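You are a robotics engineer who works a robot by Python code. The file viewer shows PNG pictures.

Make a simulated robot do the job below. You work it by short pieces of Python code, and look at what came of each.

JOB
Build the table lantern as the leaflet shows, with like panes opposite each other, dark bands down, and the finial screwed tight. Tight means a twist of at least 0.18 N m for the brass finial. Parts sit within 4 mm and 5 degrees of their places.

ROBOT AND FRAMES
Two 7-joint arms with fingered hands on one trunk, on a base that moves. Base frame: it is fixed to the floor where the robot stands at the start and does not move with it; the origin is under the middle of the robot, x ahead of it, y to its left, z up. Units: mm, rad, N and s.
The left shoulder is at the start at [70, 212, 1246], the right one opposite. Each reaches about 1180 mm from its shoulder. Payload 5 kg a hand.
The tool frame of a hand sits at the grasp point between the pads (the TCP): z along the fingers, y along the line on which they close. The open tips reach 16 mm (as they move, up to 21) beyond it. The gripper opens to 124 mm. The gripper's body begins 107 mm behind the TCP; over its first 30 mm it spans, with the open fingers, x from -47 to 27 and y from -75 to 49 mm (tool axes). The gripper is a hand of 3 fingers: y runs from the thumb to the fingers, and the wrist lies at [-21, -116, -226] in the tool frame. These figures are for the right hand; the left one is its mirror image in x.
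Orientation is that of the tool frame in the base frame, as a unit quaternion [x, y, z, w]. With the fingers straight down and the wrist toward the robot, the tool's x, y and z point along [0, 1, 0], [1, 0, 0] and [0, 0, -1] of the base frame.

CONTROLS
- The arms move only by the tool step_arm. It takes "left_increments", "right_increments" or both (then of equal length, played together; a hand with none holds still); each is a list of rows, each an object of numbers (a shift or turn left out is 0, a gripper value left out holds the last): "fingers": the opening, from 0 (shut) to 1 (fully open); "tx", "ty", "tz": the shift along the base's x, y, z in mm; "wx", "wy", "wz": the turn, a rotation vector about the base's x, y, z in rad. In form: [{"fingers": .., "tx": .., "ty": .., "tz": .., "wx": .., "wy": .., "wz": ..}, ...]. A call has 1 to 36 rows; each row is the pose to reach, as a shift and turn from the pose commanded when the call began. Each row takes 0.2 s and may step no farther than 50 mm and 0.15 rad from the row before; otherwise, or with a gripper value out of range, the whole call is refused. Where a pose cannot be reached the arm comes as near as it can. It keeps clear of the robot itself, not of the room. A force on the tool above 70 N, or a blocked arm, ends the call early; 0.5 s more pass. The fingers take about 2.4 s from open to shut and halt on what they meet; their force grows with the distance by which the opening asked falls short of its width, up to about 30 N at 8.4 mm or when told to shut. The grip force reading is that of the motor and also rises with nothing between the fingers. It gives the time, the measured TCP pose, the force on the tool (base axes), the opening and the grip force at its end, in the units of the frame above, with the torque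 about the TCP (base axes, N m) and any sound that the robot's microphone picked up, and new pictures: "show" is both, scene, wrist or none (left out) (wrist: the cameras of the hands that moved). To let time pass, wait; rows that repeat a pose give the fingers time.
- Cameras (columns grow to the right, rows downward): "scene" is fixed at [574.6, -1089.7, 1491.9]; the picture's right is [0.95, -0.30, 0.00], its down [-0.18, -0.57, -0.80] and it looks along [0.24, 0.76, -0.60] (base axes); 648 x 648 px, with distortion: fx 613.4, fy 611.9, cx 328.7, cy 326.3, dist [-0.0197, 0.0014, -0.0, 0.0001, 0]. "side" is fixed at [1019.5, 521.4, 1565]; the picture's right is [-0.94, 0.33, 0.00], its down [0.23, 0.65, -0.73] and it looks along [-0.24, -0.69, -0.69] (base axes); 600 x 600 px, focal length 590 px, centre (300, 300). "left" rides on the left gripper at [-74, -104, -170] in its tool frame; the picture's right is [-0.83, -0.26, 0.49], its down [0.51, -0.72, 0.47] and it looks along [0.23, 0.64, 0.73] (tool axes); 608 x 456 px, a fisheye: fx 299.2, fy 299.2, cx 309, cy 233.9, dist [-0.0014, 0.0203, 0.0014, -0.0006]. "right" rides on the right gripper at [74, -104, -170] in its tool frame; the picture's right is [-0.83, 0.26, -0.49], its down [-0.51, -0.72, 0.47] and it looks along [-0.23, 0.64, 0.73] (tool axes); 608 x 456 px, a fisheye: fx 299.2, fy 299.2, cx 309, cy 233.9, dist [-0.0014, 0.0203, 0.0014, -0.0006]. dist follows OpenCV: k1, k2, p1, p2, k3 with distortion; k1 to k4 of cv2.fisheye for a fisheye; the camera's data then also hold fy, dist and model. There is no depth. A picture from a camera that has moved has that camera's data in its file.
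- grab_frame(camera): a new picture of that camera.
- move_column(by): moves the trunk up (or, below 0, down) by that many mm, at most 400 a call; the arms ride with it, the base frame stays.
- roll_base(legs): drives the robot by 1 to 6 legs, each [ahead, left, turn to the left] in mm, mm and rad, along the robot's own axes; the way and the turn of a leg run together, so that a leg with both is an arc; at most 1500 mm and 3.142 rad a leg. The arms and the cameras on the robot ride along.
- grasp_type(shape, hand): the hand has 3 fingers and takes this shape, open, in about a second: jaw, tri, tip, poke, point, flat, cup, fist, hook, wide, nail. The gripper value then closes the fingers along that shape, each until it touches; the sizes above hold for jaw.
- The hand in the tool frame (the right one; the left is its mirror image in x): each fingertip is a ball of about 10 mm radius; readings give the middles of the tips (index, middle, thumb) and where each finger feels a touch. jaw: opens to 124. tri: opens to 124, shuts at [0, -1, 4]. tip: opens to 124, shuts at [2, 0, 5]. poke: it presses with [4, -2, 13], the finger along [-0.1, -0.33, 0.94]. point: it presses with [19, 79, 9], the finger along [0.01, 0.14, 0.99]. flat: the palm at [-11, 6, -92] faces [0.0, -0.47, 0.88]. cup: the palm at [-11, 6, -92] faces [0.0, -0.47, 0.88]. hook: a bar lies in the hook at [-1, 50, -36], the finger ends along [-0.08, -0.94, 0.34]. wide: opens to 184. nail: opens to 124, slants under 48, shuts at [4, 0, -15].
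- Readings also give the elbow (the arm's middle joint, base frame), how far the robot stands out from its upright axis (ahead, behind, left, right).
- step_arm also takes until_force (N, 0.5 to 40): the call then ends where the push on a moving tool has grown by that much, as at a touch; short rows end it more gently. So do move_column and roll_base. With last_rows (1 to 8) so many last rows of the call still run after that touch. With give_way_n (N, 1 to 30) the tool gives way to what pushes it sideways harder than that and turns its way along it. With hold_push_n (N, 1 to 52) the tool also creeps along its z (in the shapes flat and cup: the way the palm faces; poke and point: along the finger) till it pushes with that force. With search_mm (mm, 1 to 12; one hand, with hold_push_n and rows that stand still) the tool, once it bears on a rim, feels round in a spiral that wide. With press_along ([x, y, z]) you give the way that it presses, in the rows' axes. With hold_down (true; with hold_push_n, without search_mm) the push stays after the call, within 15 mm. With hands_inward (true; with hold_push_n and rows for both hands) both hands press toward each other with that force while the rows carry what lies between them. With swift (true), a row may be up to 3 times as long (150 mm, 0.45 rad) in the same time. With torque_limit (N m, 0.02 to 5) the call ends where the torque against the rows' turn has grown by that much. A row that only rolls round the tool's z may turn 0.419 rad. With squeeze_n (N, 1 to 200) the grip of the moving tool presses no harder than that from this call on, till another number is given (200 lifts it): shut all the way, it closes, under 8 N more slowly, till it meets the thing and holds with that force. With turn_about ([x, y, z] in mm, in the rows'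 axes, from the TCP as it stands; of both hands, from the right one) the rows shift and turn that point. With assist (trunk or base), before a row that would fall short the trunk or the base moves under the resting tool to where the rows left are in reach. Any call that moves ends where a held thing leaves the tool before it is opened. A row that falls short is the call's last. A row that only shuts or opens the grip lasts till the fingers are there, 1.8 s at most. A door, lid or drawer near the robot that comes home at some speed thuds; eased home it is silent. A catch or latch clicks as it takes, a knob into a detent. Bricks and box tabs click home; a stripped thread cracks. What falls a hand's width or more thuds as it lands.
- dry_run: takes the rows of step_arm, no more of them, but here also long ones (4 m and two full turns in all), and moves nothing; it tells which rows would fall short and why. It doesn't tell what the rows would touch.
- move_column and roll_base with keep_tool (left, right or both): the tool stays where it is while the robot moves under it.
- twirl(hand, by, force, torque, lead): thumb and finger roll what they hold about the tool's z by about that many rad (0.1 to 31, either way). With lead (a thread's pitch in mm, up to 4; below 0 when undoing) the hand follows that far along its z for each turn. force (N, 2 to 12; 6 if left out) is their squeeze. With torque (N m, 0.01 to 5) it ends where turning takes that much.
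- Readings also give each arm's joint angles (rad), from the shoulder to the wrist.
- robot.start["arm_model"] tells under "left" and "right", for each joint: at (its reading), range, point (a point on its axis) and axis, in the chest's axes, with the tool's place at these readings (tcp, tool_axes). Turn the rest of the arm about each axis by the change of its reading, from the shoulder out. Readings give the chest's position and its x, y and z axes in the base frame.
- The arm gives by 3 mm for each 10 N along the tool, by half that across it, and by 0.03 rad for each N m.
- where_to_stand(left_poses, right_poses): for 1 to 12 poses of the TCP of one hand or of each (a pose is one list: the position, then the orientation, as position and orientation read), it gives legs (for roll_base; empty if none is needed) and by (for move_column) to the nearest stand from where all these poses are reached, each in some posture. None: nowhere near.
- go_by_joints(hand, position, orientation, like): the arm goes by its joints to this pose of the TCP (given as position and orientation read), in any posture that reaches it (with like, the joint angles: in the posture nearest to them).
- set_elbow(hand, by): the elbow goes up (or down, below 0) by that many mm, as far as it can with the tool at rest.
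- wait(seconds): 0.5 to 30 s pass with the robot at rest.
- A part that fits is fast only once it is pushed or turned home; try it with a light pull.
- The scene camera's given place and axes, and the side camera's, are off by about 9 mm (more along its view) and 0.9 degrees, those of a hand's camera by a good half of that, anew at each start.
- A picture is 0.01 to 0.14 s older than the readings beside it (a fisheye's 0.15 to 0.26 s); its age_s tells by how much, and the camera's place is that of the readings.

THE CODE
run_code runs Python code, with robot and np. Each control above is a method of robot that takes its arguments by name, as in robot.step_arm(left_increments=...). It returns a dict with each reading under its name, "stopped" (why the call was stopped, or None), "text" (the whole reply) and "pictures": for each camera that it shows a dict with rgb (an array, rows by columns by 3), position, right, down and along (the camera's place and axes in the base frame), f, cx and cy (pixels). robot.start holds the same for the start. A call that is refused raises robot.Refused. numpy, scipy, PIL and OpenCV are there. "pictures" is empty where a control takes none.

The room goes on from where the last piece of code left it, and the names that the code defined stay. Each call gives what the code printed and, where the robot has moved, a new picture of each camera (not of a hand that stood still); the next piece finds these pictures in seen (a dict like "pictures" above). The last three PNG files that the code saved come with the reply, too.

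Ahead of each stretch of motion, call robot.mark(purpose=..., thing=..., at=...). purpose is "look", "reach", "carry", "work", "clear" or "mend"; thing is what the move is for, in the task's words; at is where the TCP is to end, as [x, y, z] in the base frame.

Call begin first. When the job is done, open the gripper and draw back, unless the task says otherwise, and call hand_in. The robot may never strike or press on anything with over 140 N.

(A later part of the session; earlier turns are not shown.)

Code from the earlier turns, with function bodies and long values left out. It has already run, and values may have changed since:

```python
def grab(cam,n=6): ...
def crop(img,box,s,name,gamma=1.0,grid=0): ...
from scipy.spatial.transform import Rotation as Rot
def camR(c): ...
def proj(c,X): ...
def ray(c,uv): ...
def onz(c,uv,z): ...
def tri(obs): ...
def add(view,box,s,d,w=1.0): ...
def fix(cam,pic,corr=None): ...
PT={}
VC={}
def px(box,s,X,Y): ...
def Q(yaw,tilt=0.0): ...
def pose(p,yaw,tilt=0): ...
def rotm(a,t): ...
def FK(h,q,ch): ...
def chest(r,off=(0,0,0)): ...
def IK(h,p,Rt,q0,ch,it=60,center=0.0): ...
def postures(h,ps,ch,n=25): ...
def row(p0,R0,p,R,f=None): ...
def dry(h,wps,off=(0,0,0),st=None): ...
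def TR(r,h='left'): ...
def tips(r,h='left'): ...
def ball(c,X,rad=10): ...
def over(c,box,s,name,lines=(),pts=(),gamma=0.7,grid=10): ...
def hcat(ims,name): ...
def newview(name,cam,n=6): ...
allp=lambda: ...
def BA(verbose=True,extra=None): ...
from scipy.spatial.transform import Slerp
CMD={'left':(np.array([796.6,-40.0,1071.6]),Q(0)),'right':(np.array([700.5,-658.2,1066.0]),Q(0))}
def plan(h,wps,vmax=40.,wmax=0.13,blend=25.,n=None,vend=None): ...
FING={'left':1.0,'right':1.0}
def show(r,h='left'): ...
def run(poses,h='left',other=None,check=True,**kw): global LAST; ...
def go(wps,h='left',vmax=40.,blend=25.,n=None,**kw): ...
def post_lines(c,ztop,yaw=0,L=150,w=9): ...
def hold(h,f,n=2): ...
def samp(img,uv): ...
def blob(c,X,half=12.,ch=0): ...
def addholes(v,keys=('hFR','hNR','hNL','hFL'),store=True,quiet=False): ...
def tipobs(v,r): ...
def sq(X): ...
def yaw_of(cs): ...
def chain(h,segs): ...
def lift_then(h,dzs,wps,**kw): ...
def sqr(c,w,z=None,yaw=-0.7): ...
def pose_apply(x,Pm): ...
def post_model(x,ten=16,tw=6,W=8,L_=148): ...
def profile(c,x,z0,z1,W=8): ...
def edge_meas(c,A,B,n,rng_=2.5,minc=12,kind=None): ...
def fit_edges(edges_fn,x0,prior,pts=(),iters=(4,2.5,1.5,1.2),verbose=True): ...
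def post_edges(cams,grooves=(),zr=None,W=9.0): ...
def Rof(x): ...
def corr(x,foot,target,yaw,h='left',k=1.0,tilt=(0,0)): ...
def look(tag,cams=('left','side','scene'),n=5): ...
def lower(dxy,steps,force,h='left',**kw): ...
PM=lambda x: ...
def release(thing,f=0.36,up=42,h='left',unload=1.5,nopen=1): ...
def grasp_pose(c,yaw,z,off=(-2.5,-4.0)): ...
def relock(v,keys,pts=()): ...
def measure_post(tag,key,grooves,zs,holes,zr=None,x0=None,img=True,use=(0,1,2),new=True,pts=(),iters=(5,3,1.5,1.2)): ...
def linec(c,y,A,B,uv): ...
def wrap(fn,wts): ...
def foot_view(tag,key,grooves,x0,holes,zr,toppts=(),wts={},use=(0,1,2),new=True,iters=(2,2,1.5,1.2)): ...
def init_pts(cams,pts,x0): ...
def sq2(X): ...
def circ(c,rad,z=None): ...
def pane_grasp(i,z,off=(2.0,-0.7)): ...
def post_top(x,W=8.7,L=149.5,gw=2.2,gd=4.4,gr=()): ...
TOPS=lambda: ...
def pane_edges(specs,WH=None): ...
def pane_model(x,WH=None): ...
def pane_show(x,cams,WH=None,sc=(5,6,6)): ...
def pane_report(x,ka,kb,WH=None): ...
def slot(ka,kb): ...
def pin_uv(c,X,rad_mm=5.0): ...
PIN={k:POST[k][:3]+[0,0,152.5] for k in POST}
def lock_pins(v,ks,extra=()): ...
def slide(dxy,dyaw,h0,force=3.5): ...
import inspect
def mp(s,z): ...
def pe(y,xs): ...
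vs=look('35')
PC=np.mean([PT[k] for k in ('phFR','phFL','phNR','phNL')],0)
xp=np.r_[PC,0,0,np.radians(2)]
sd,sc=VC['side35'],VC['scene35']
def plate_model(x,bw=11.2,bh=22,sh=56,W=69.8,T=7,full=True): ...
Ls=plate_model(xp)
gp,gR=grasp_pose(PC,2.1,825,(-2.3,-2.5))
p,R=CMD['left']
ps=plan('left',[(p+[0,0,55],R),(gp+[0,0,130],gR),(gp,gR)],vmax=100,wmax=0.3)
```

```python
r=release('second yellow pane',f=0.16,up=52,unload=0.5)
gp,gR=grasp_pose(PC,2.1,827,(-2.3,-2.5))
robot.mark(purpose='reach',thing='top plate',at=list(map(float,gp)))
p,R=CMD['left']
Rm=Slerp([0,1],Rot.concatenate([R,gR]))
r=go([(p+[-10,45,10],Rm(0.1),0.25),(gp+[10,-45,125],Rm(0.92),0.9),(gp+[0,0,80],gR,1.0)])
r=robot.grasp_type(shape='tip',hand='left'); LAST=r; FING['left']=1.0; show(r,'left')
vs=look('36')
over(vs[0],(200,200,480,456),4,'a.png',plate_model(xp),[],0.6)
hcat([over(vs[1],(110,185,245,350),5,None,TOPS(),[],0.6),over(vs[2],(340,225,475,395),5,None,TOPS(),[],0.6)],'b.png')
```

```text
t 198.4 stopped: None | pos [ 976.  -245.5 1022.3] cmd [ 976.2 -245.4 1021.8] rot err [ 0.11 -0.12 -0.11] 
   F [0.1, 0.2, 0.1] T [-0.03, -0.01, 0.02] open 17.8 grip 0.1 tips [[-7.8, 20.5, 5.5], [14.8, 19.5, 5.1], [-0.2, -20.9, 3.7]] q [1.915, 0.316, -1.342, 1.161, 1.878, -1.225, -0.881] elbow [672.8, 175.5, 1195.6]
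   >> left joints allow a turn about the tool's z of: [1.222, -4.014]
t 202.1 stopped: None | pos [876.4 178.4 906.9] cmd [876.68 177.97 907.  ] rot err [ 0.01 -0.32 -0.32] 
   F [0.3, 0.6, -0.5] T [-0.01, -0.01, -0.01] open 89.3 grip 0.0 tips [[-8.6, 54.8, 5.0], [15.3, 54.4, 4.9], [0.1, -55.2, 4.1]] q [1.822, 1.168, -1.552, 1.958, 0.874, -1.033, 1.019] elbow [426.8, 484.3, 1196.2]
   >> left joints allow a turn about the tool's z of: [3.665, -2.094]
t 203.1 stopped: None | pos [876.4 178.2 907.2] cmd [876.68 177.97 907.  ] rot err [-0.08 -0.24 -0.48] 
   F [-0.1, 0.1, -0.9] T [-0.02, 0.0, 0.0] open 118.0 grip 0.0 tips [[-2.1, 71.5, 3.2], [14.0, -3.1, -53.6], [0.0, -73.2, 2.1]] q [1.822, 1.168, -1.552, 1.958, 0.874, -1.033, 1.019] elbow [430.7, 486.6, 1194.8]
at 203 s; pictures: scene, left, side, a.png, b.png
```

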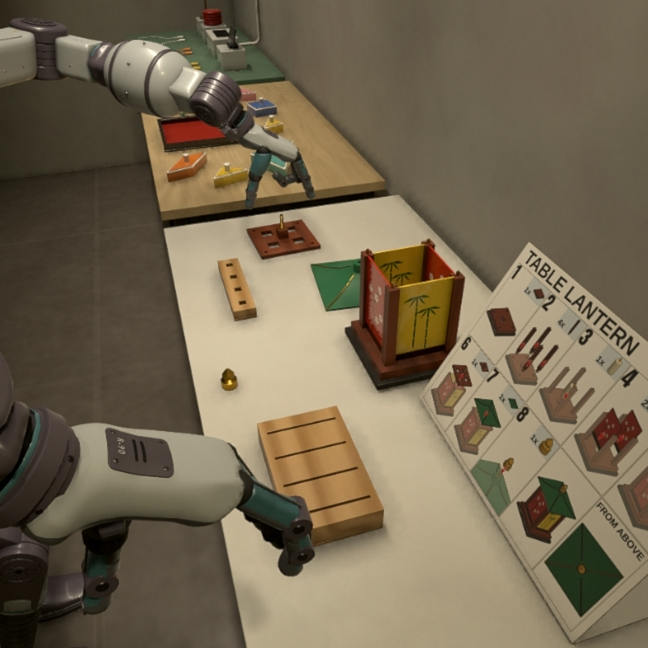

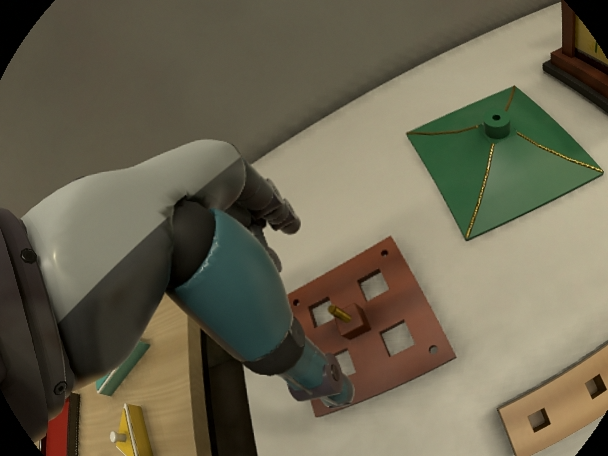

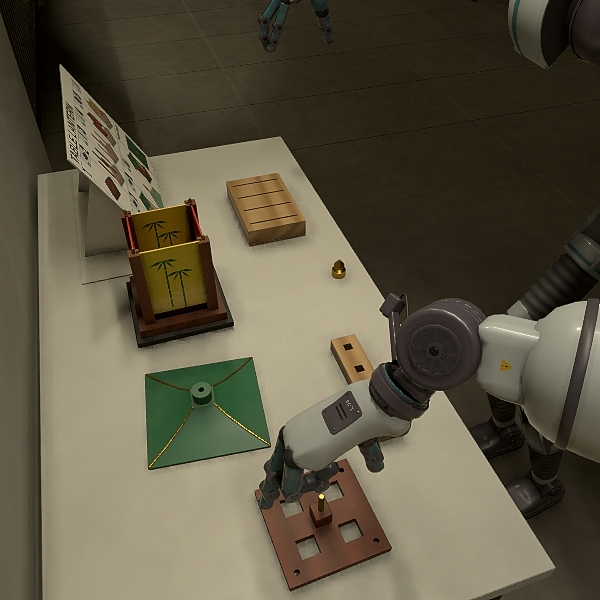

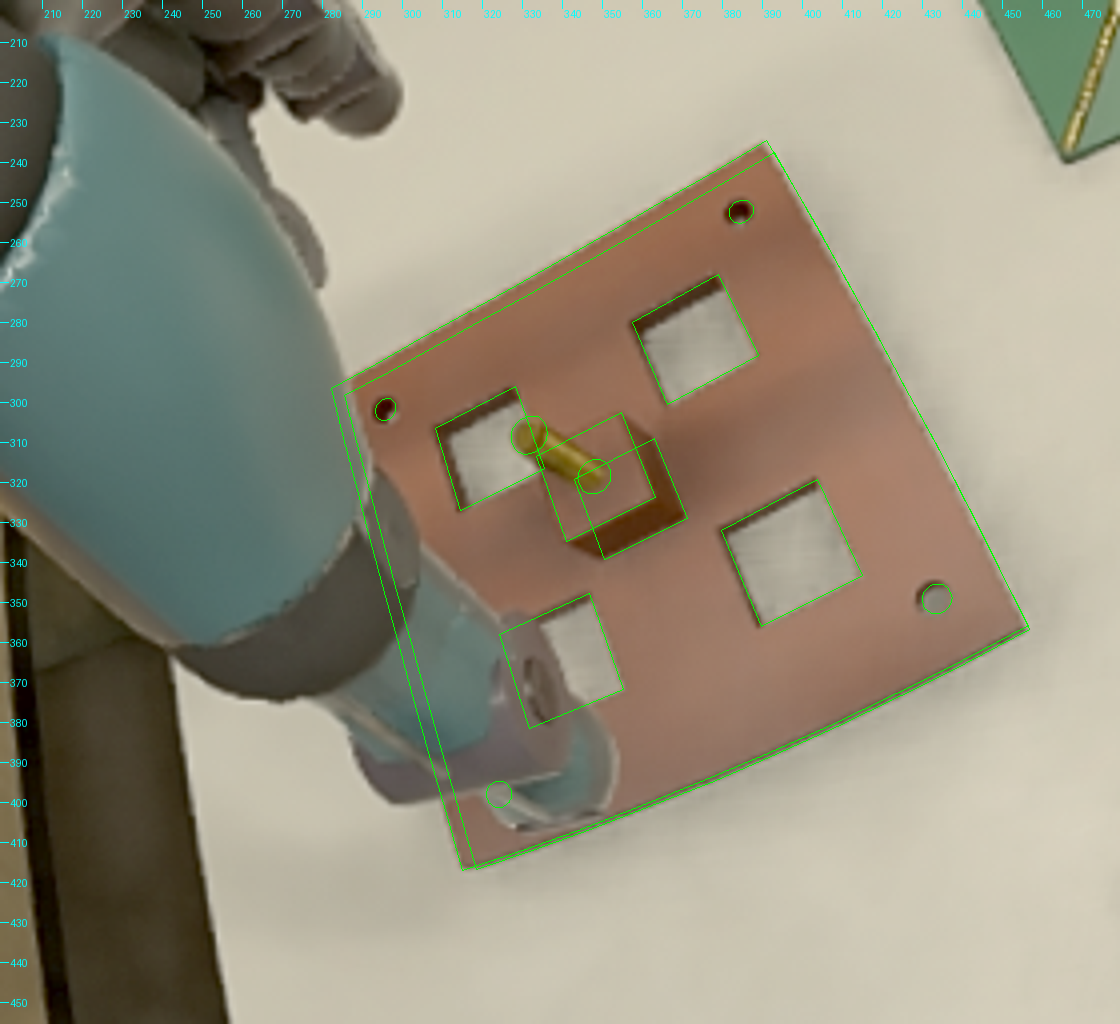

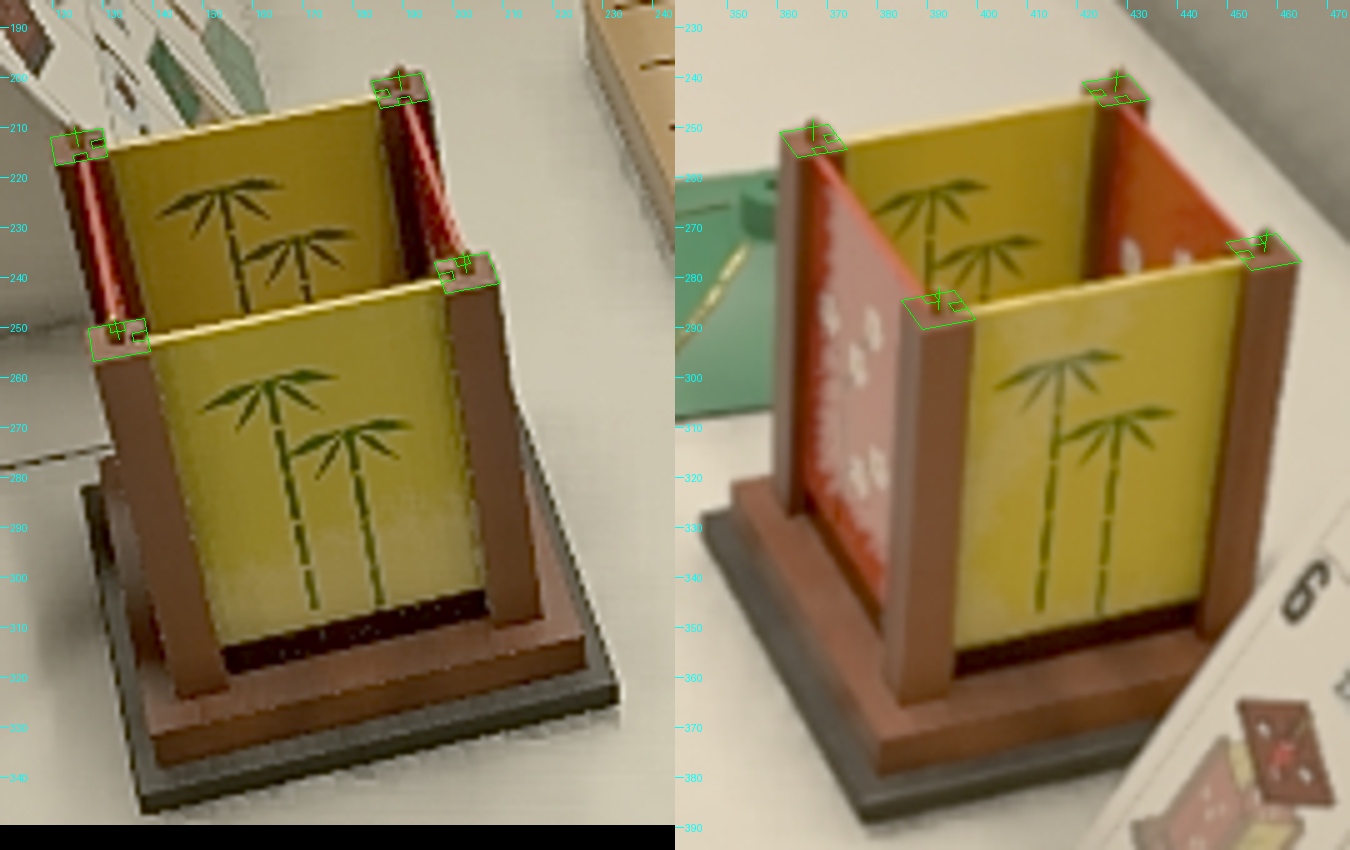

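```python
p,R=CMD['left']
zs=[76,68,58,47,36,26,17,10,5,2,0]; fs=[0.9,0.8,0.7,0.6,0.5,0.42,0.36,0.32,0.32,0.32,0.32]
r=run([(gp+[0,0,z],gR,f) for z,f in zip(zs,fs)])
vs=look('37')
def tipw(r): 
    p,R=TR(r); return [p+R.apply(t) for t in tips(r)]
print(np.round(tipw(r),1))
hcat([over(vs[0],(240,220,400,380),5,None,plate_model(xp),tipw(r),0.6),over(vs[1],(280,465,370,555),8,None,plate_model(xp),tipw(r),0.6)],'a.png')
```

```text
t 205.9 stopped: None | pos [876.5 177.8 826.1] cmd [876.68 177.97 827.  ] rot err [-0.08 -0.24 -0.48] 
   F [-0.5, -0.4, 1.0] T [-0.01, -0.01, 0.0] open 39.7 grip 0.1 tips [[-1.7, 28.9, 5.0], [11.7, -4.1, -55.9], [0.7, -29.9, 3.1]] q [1.716, 1.131, -1.592, 1.897, 0.747, -0.935, 1.093] elbow [436.0, 472.9, 1170.9]
   >> left_touch: [-, -, [-4.7, -35.0, 16.0]]
   >> left joints allow a turn about the tool's z of: [3.665, -2.269]
[[1031.2 1086.8    4.3]
 [1045.  1053.4  -56.3]
 [1033.6 1028.     2.7]]
at 206 s; pictures: scene, left, side, a.png
```

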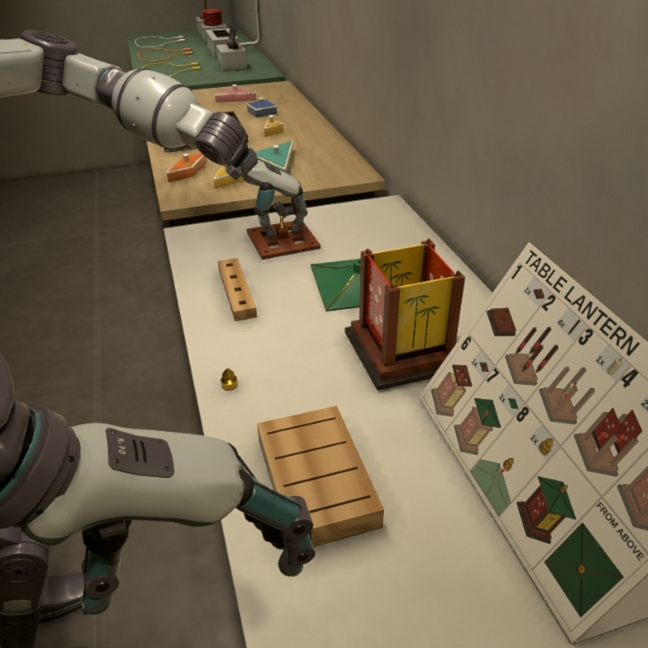

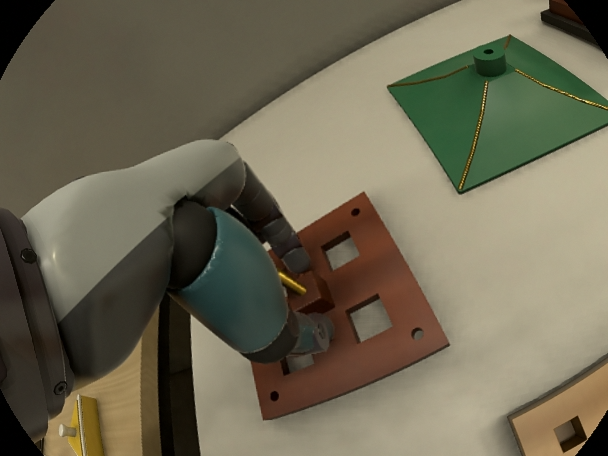

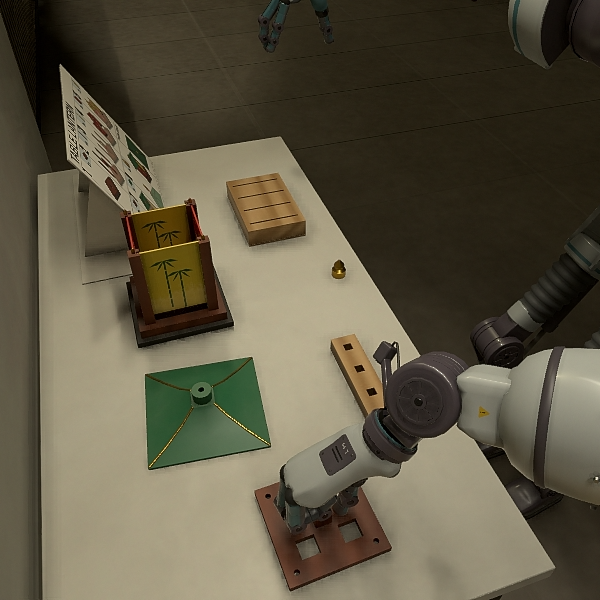

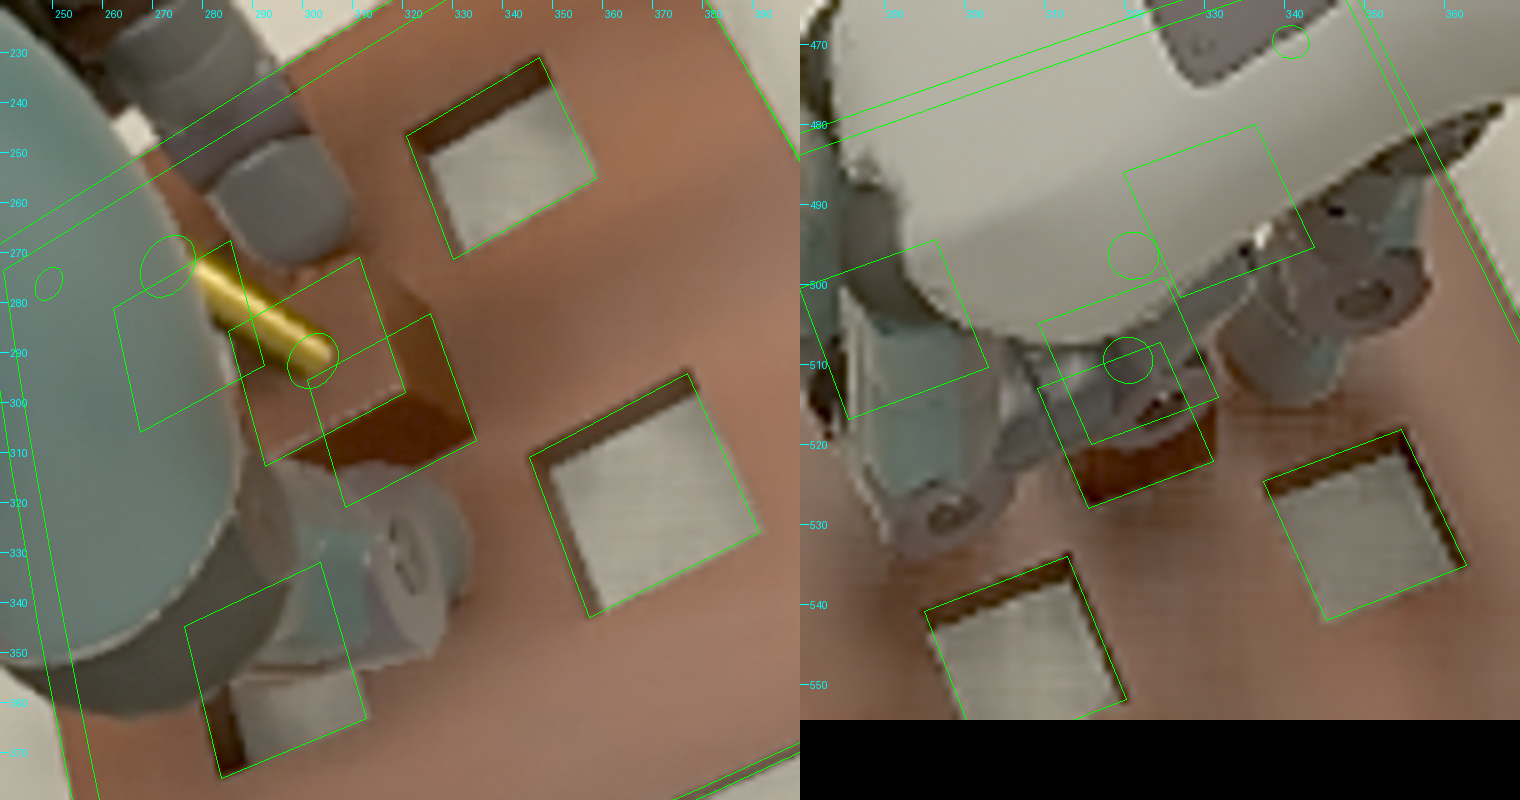

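```python
tw=np.array(tips(r)); print(tw-PC)
p,R=TR(r)
print('boss in tool',R.inv().apply(PC-p))
def ball(c,P,rad):
    d=P-c['position']; d/=np.linalg.norm(d); a=np.cross(d,[0,0,1]); a/=np.linalg.norm(a); b=np.cross(d,a)
    t=np.linspace(0,2*np.pi,30)[:,None]; return P+rad*(a*np.cos(t)+b*np.sin(t))
hcat([over(vs[0],(240,220,400,380),5,None,plate_model(xp)+[ball(vs[0],t,9) for t in tw[[0,2]]],tw,0.6),over(vs[1],(280,465,370,555),8,None,plate_model(xp)+[ball(vs[1],t,9) for t in tw[[0,2]]],tw,0.6)],'a.png')
over(vs[2],(250,190,320,260),12,'b.png',plate_model(xp)+[ball(vs[2],t,9) for t in tw[[0,2]]],tw,0.6)
```

```text
[[ 31.19   1.33  11.79]
 [ -2.43  13.88  72.54]
 [-27.66   2.07  13.44]]
boss in tool [-2.13 -2.37 16.66]
at 206 s; pictures: a.png, b.png
```

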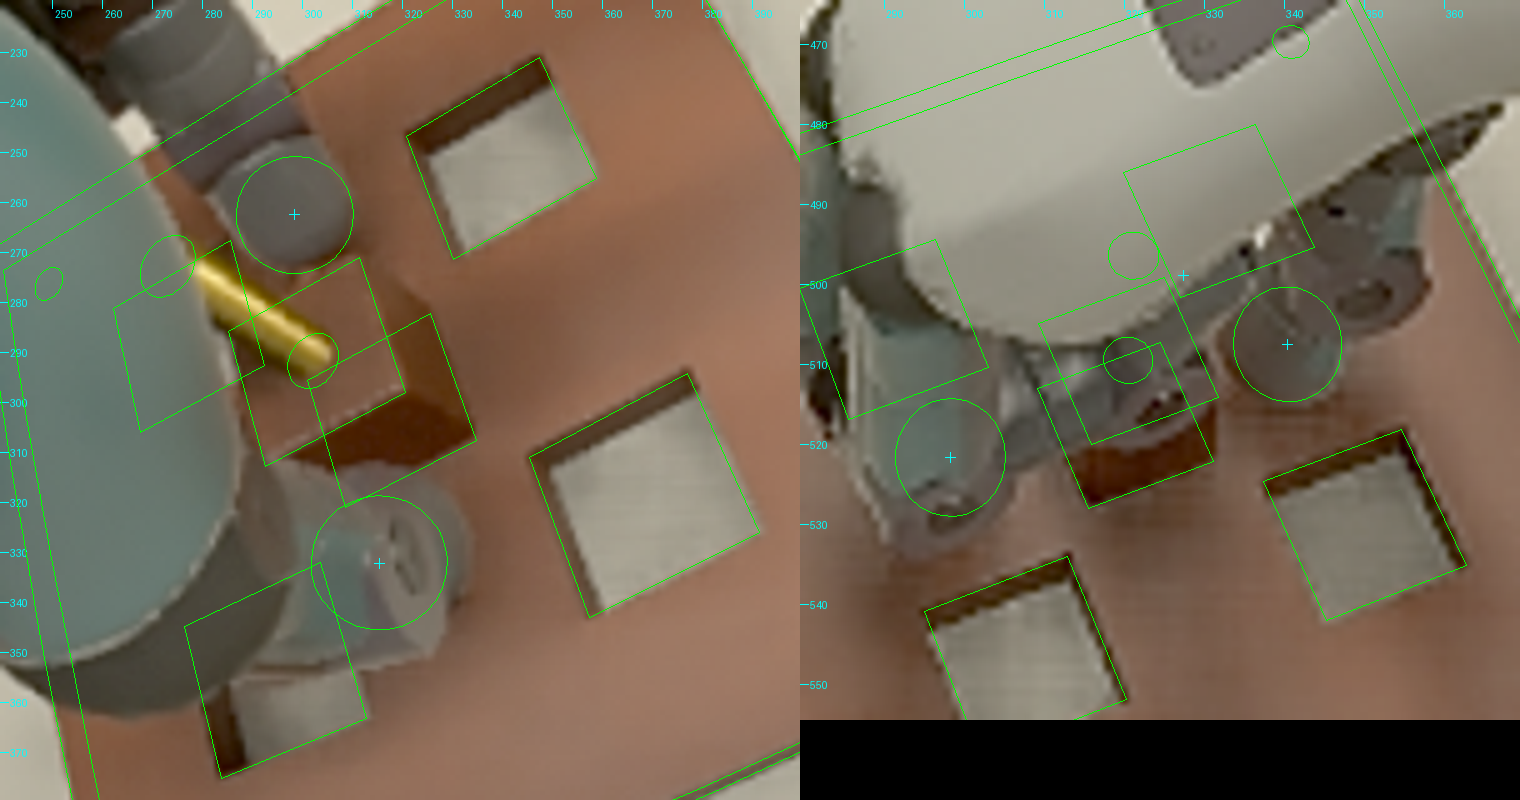

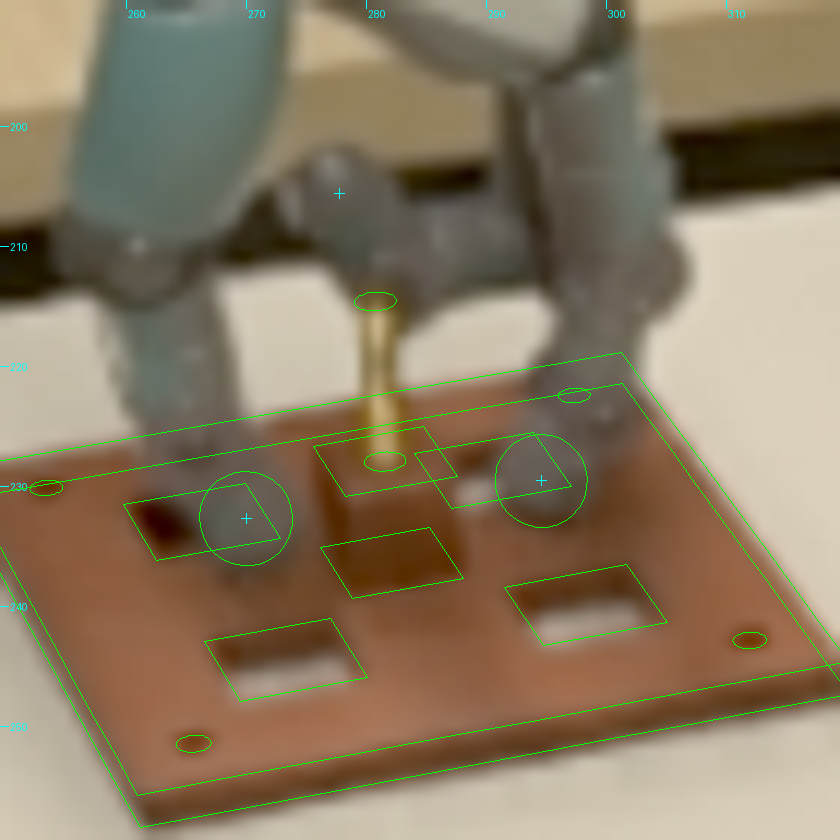

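```python
g2=gp+[-0.6,-0.5,2.0]
r=run([(g2,gR,0.30),(g2,gR,0.0),(g2,gR,0.0)],squeeze_n=25)
vs=look('38')
over(vs[0],(230,180,470,430),4,'a.png',plate_model(xp),[],0.6)
over(vs[1],(245,450,400,598),6,'b.png',plate_model(xp),[],0.6)
```

```text
t 206.9 stopped: stopped in row 2 (left hand): the held thing left the tool; the commanded pose is now the measured one | pos [876.5 177.7 827.4] cmd [876.5 177.7 827.4] rot err [0. 0. 0.] 
   F [0.2, -0.1, 0.2] T [0.04, -0.05, 0.01] open 27.9 grip 24.8 tips [[-1.8, 18.8, 4.0], [12.2, -3.7, -59.7], [-0.6, -19.6, 1.2]] q [1.717, 1.131, -1.592, 1.899, 0.749, -0.939, 1.091] elbow [434.1, 476.0, 1171.2]
   >> left_touch: [[-2.6, 11.9, 3.9], -, [-0.8, -11.9, 1.7]]
   >> left joints allow a turn about the tool's z of: [3.665, -2.269]
   >> stopped in row 2 (left hand): the held thing left the tool; the commanded pose is now the measured one
at 207 s; pictures: scene, left, side, a.png, b.png
```

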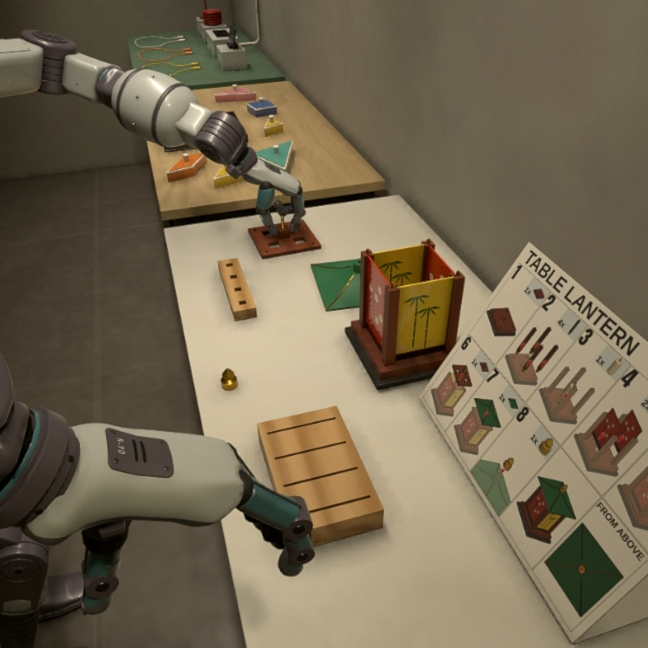

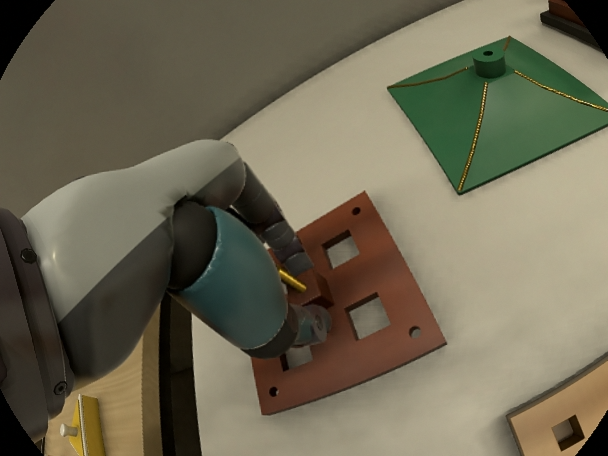

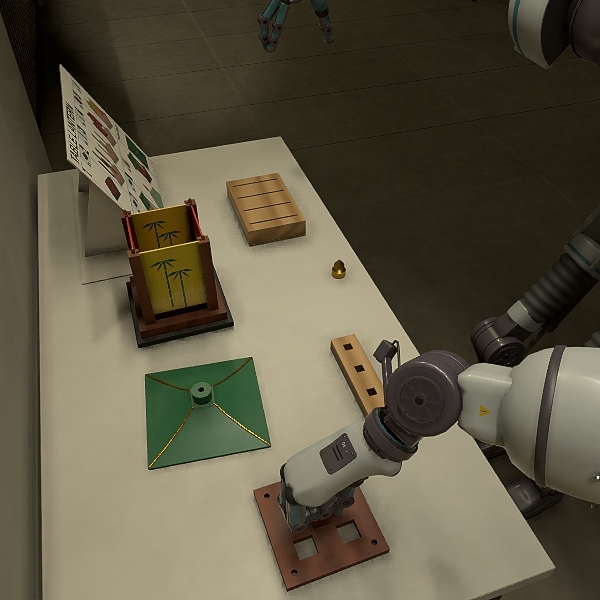

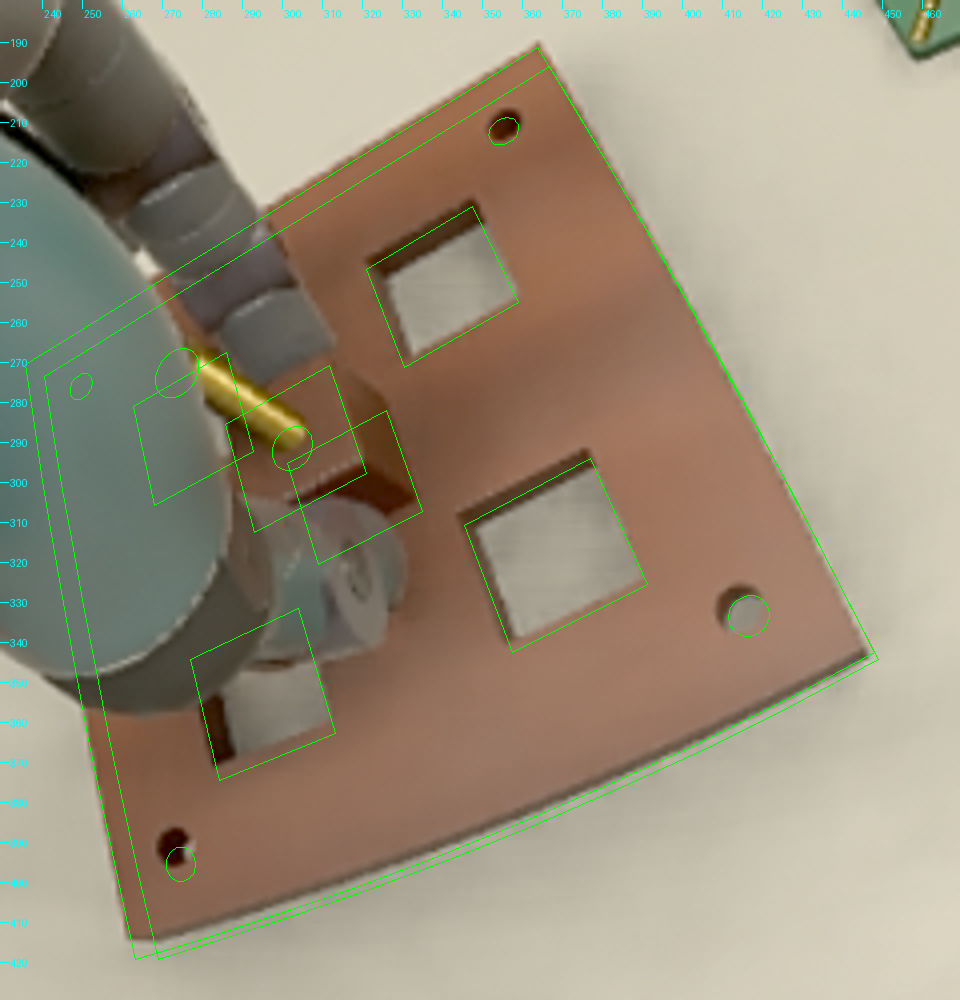

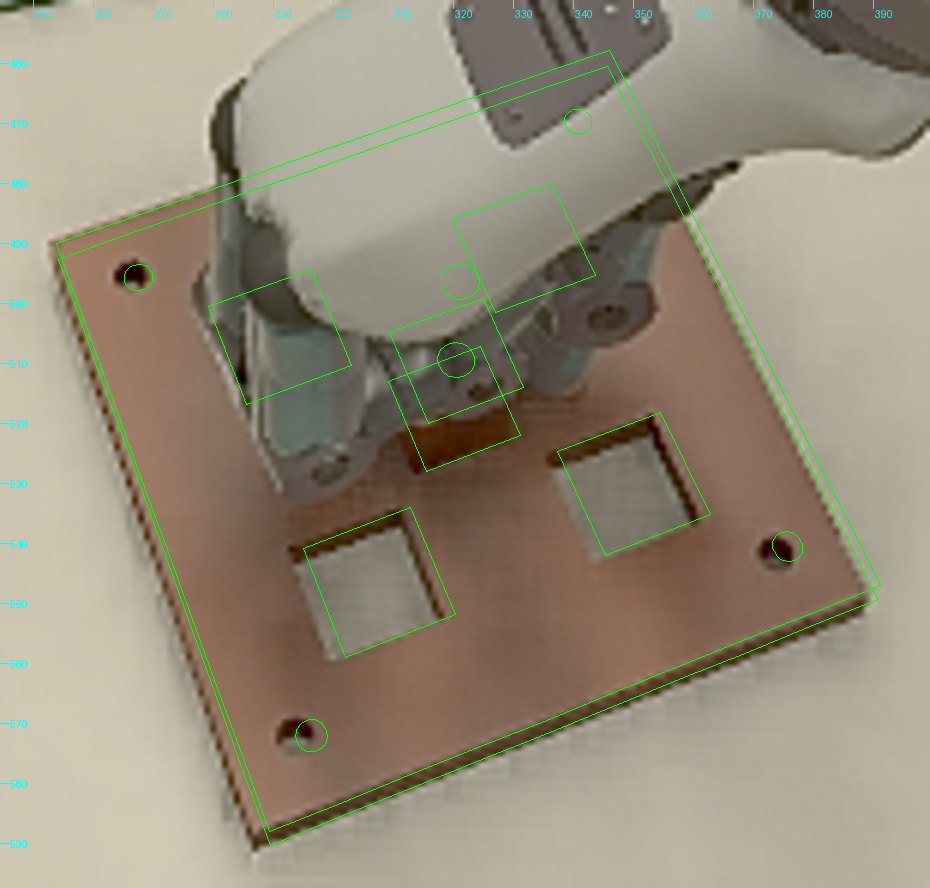

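```python
PW,PTK=69.8,7.0
def plate_edges(specs):
    """specs: (cam, {side:(t0,t1)}, [windows], weight); sides F,N,L,R; silhouette edge is chosen"""
    def fn(y,xs):
        E=[]
        for c,sides,wins,wt in specs:
            cp=Rof(xs).inv().apply(c['position']-xs[:3])
            for k,(t0,t1) in sides.items():
                n={'F':(1,0),'N':(-1,0),'L':(0,1),'R':(0,-1)}[k[0]]; n=np.array([*n,0.]); t=np.array([0,1,0.]) if k[0] in'FN' else np.array([1,0,0.])
                facing=cp@n>PW
                z=-PTK if (facing and not k.endswith('t')) else 0
                A=n*PW-t*PW+[0,0,z]; B=n*PW+t*PW+[0,0,z]
                E.append((c,A+(B-A)*t0,A+(B-A)*t1,24,wt,None))
            for a,b in wins:
                C=np.array([a*30,b*30,0.])
                for n in([1,0,0],[-1,0,0],[0,1,0],[0,-1,0]):
                    n=np.array(n,float); t=np.cross([0,0,1],n)
                    d=(cp-(C+n*12.5))@n
                    if d>0 or abs(d)/cp[2]>0.35: E.append((c,C+n*12.5-t*9,C+n*12.5+t*9,6,wt,None))
        return E
    return fn
sp=[(vs[0],{'F':(0.03,0.45),'R':(0.03,0.97),'N':(0.03,0.97)},[(1,-1),(-1,-1)],1.0),
    (vs[1],{'F':(0.03,0.97),'L':(0.03,0.97),'R':(0.75,0.97),'N':(0.6,0.97)},[(1,1),(-1,1)],1.0)]
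x1=fit_edges(plate_edges(sp),xp+[2,0.5,0,0,0,0],[5,5,3,.05,.05,.05],iters=(2.5,2,1.5,1.2))
over(vs[0],(230,180,470,430),4,'a.png',plate_model(x1),[],0.6)
PINC=np.mean([PIN[k] for k in PIN],0)
def yaw4(D):
    a=[D['FL']-D['NL'],D['FR']-D['NR']]; b=[D['FL']-D['FR'],D['NL']-D['NR']]
    return np.degrees(np.mean([np.arctan2(v[1],v[0]) for v in a]+[np.arctan2(-v[0],v[1]) for v in b]))
print(PINC,yaw4(PIN))
for k,(a,b) in {'FL':(1,1),'FR':(1,-1),'NL':(-1,1),'NR':(-1,-1)}.items():
    print(k,PIN[k]-PINC-Rot.from_euler('z',yaw4(PIN),degrees=True).apply([a*55,b*55,0]))
```

```text
fit [876.6  175.52 808.79] tilt/yaw deg [-0.42 -0.13  1.15] shape [] | sd [0.06 0.05 0.16] [0.18 0.15 0.05]
  edge res [(0, 24, -0.04, 0.16), (1, 24, 0.03, 0.13), (2, 24, 0.11, 0.2), (3, 6, -0.6, 0.16), (4, 6, -0.27, 0.12), (5, 6, -0.47, 0.08), (6, 4, -1.11, 0.1), (7, 6, -0.1, 0.07), (8, 6, -0.44, 0.12), (9, 24, -0.37, 0.05), (10, 24, 0.52, 0.06), (11, 24, -0.04, 0.03), (12, 24, 0.35, 0.09), (13, 5, -0.27, 0.03), (14, 6, -0.07, 0.05), (15, 6, -0.59, 0.06), (16, 5, -0.17, 0.06), (17, 6, -0.02, 0.07), (18, 6, -0.62, 0.04)]
[ 974.83 -300.01  985.89] -0.8700603462491799
FL [-0.33 -0.29  0.03]
FR [-0.05 -0.11  0.06]
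NL [-0.08 -0.16  0.01]
NR [ 0.46  0.56 -0.1 ]
at 207 s; pictures: a.png
```

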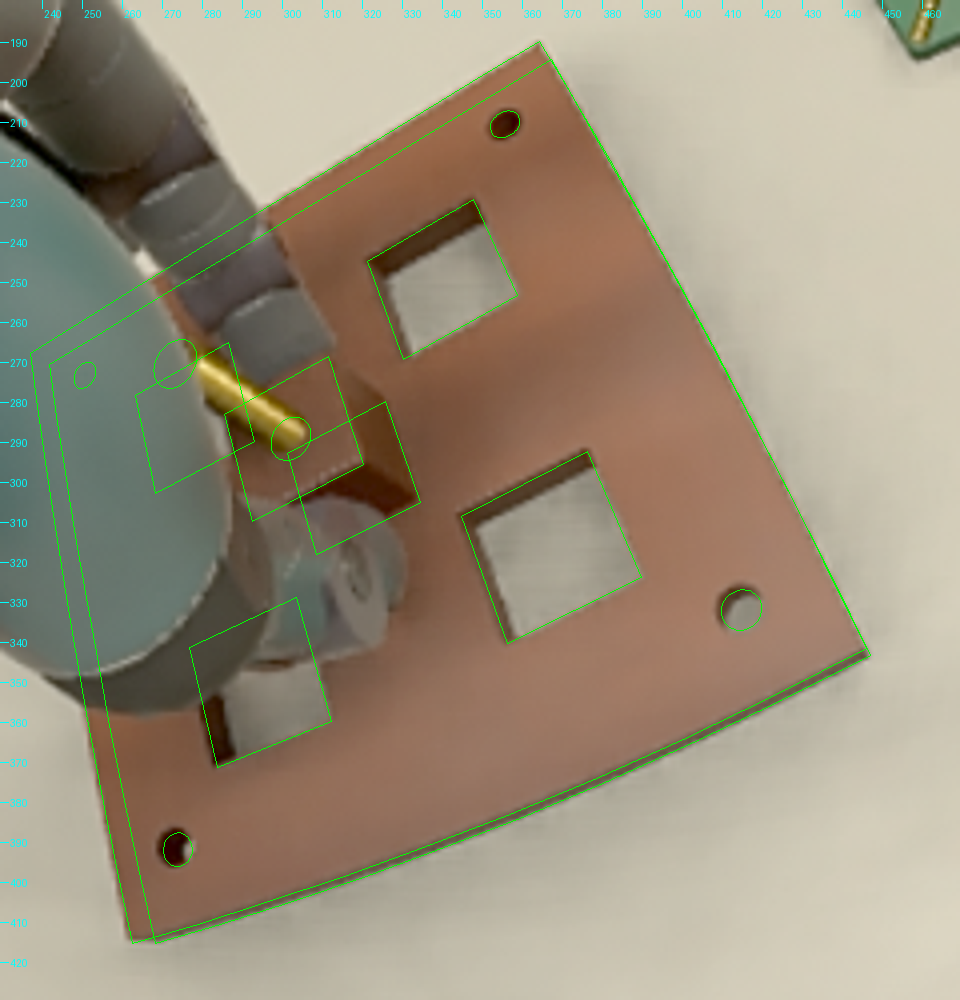

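```python
xq=x1.copy(); xq[2]=809.3; xq[3:5]=0
TGT=np.array([PINC[0]-0.05,PINC[1]-0.1,990.0]); TY=-0.8
tp,tR=corr(xq,[0,0,0],TGT+[0,0,17],TY)
robot.mark(purpose='carry',thing='top plate',at=[float(tp[0]),float(tp[1]),1008.])
p,R=CMD['left']
ps=lift_then('left',[2,7,15,27],[(p+[3,-15,85],R),(np.array([925,-70,1050]),R),(tp+[-4,22,22],tR),(tp,tR)],vmax=36)
for a in ps: print(np.round(a[0]),end='')
r=run(ps)
vs=look('39')
x0=np.r_[TGT+[0,0,17],0,0,np.radians(TY)]
Ls=plate_model(x0)+TOPS()
over(vs[0],(230,180,470,450),4,'a.png',Ls,[],0.6)
hcat([over(vs[1],(100,175,235,280),6,None,Ls,[],0.6),over(vs[2],(340,205,480,310),6,None,Ls,[],0.6)],'b.png')
```

```text
foot now [876.6  175.52 809.3 ] -> shift [  98.18 -475.63  197.7 ] turn [ 0.    0.   -1.95]
[876. 178. 829.][876. 178. 834.][876. 178. 842.][876. 178. 854.][877. 175. 866.][879. 167. 893.][882. 150. 918.][887. 123. 936.][893.  94. 953.][898.  66. 970.][904.  37. 987.][ 910.    9. 1003.][ 915.  -20. 1020.][ 921.  -48. 1037.][ 927.  -78. 1048.][ 934. -110. 1049.][ 941. -143. 1049.][ 948. -176. 1049.][ 956. -208. 1048.][ 963. -241. 1048.][ 970. -272. 1043.][ 974. -292. 1031.][ 975. -298. 1025.]t 211.9 stopped: None | pos [ 974.2 -297.3 1027.1] cmd [ 974.75 -297.92 1025.1 ] rot err [ 0.    0.16 -0.15] 
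   F [0.5, 0.8, -0.8] T [0.02, 0.02, 0.03] open 23.5 grip 24.9 tips [[-2.1, 18.4, 4.1], [12.3, -3.4, -70.2], [-1.3, -18.5, 1.6]] q [2.004, 0.229, -1.508, 1.484, 0.913, -1.422, 1.279] elbow [682.5, 133.4, 1230.2]
   >> left_touch: [[-2.6, 12.3, 3.9], -, [-1.1, -12.1, 2.3]]
   >> left joints allow a turn about the tool's z of: [2.443, -1.92]
at 212 s; pictures: scene, left, side, a.png, b.png
```

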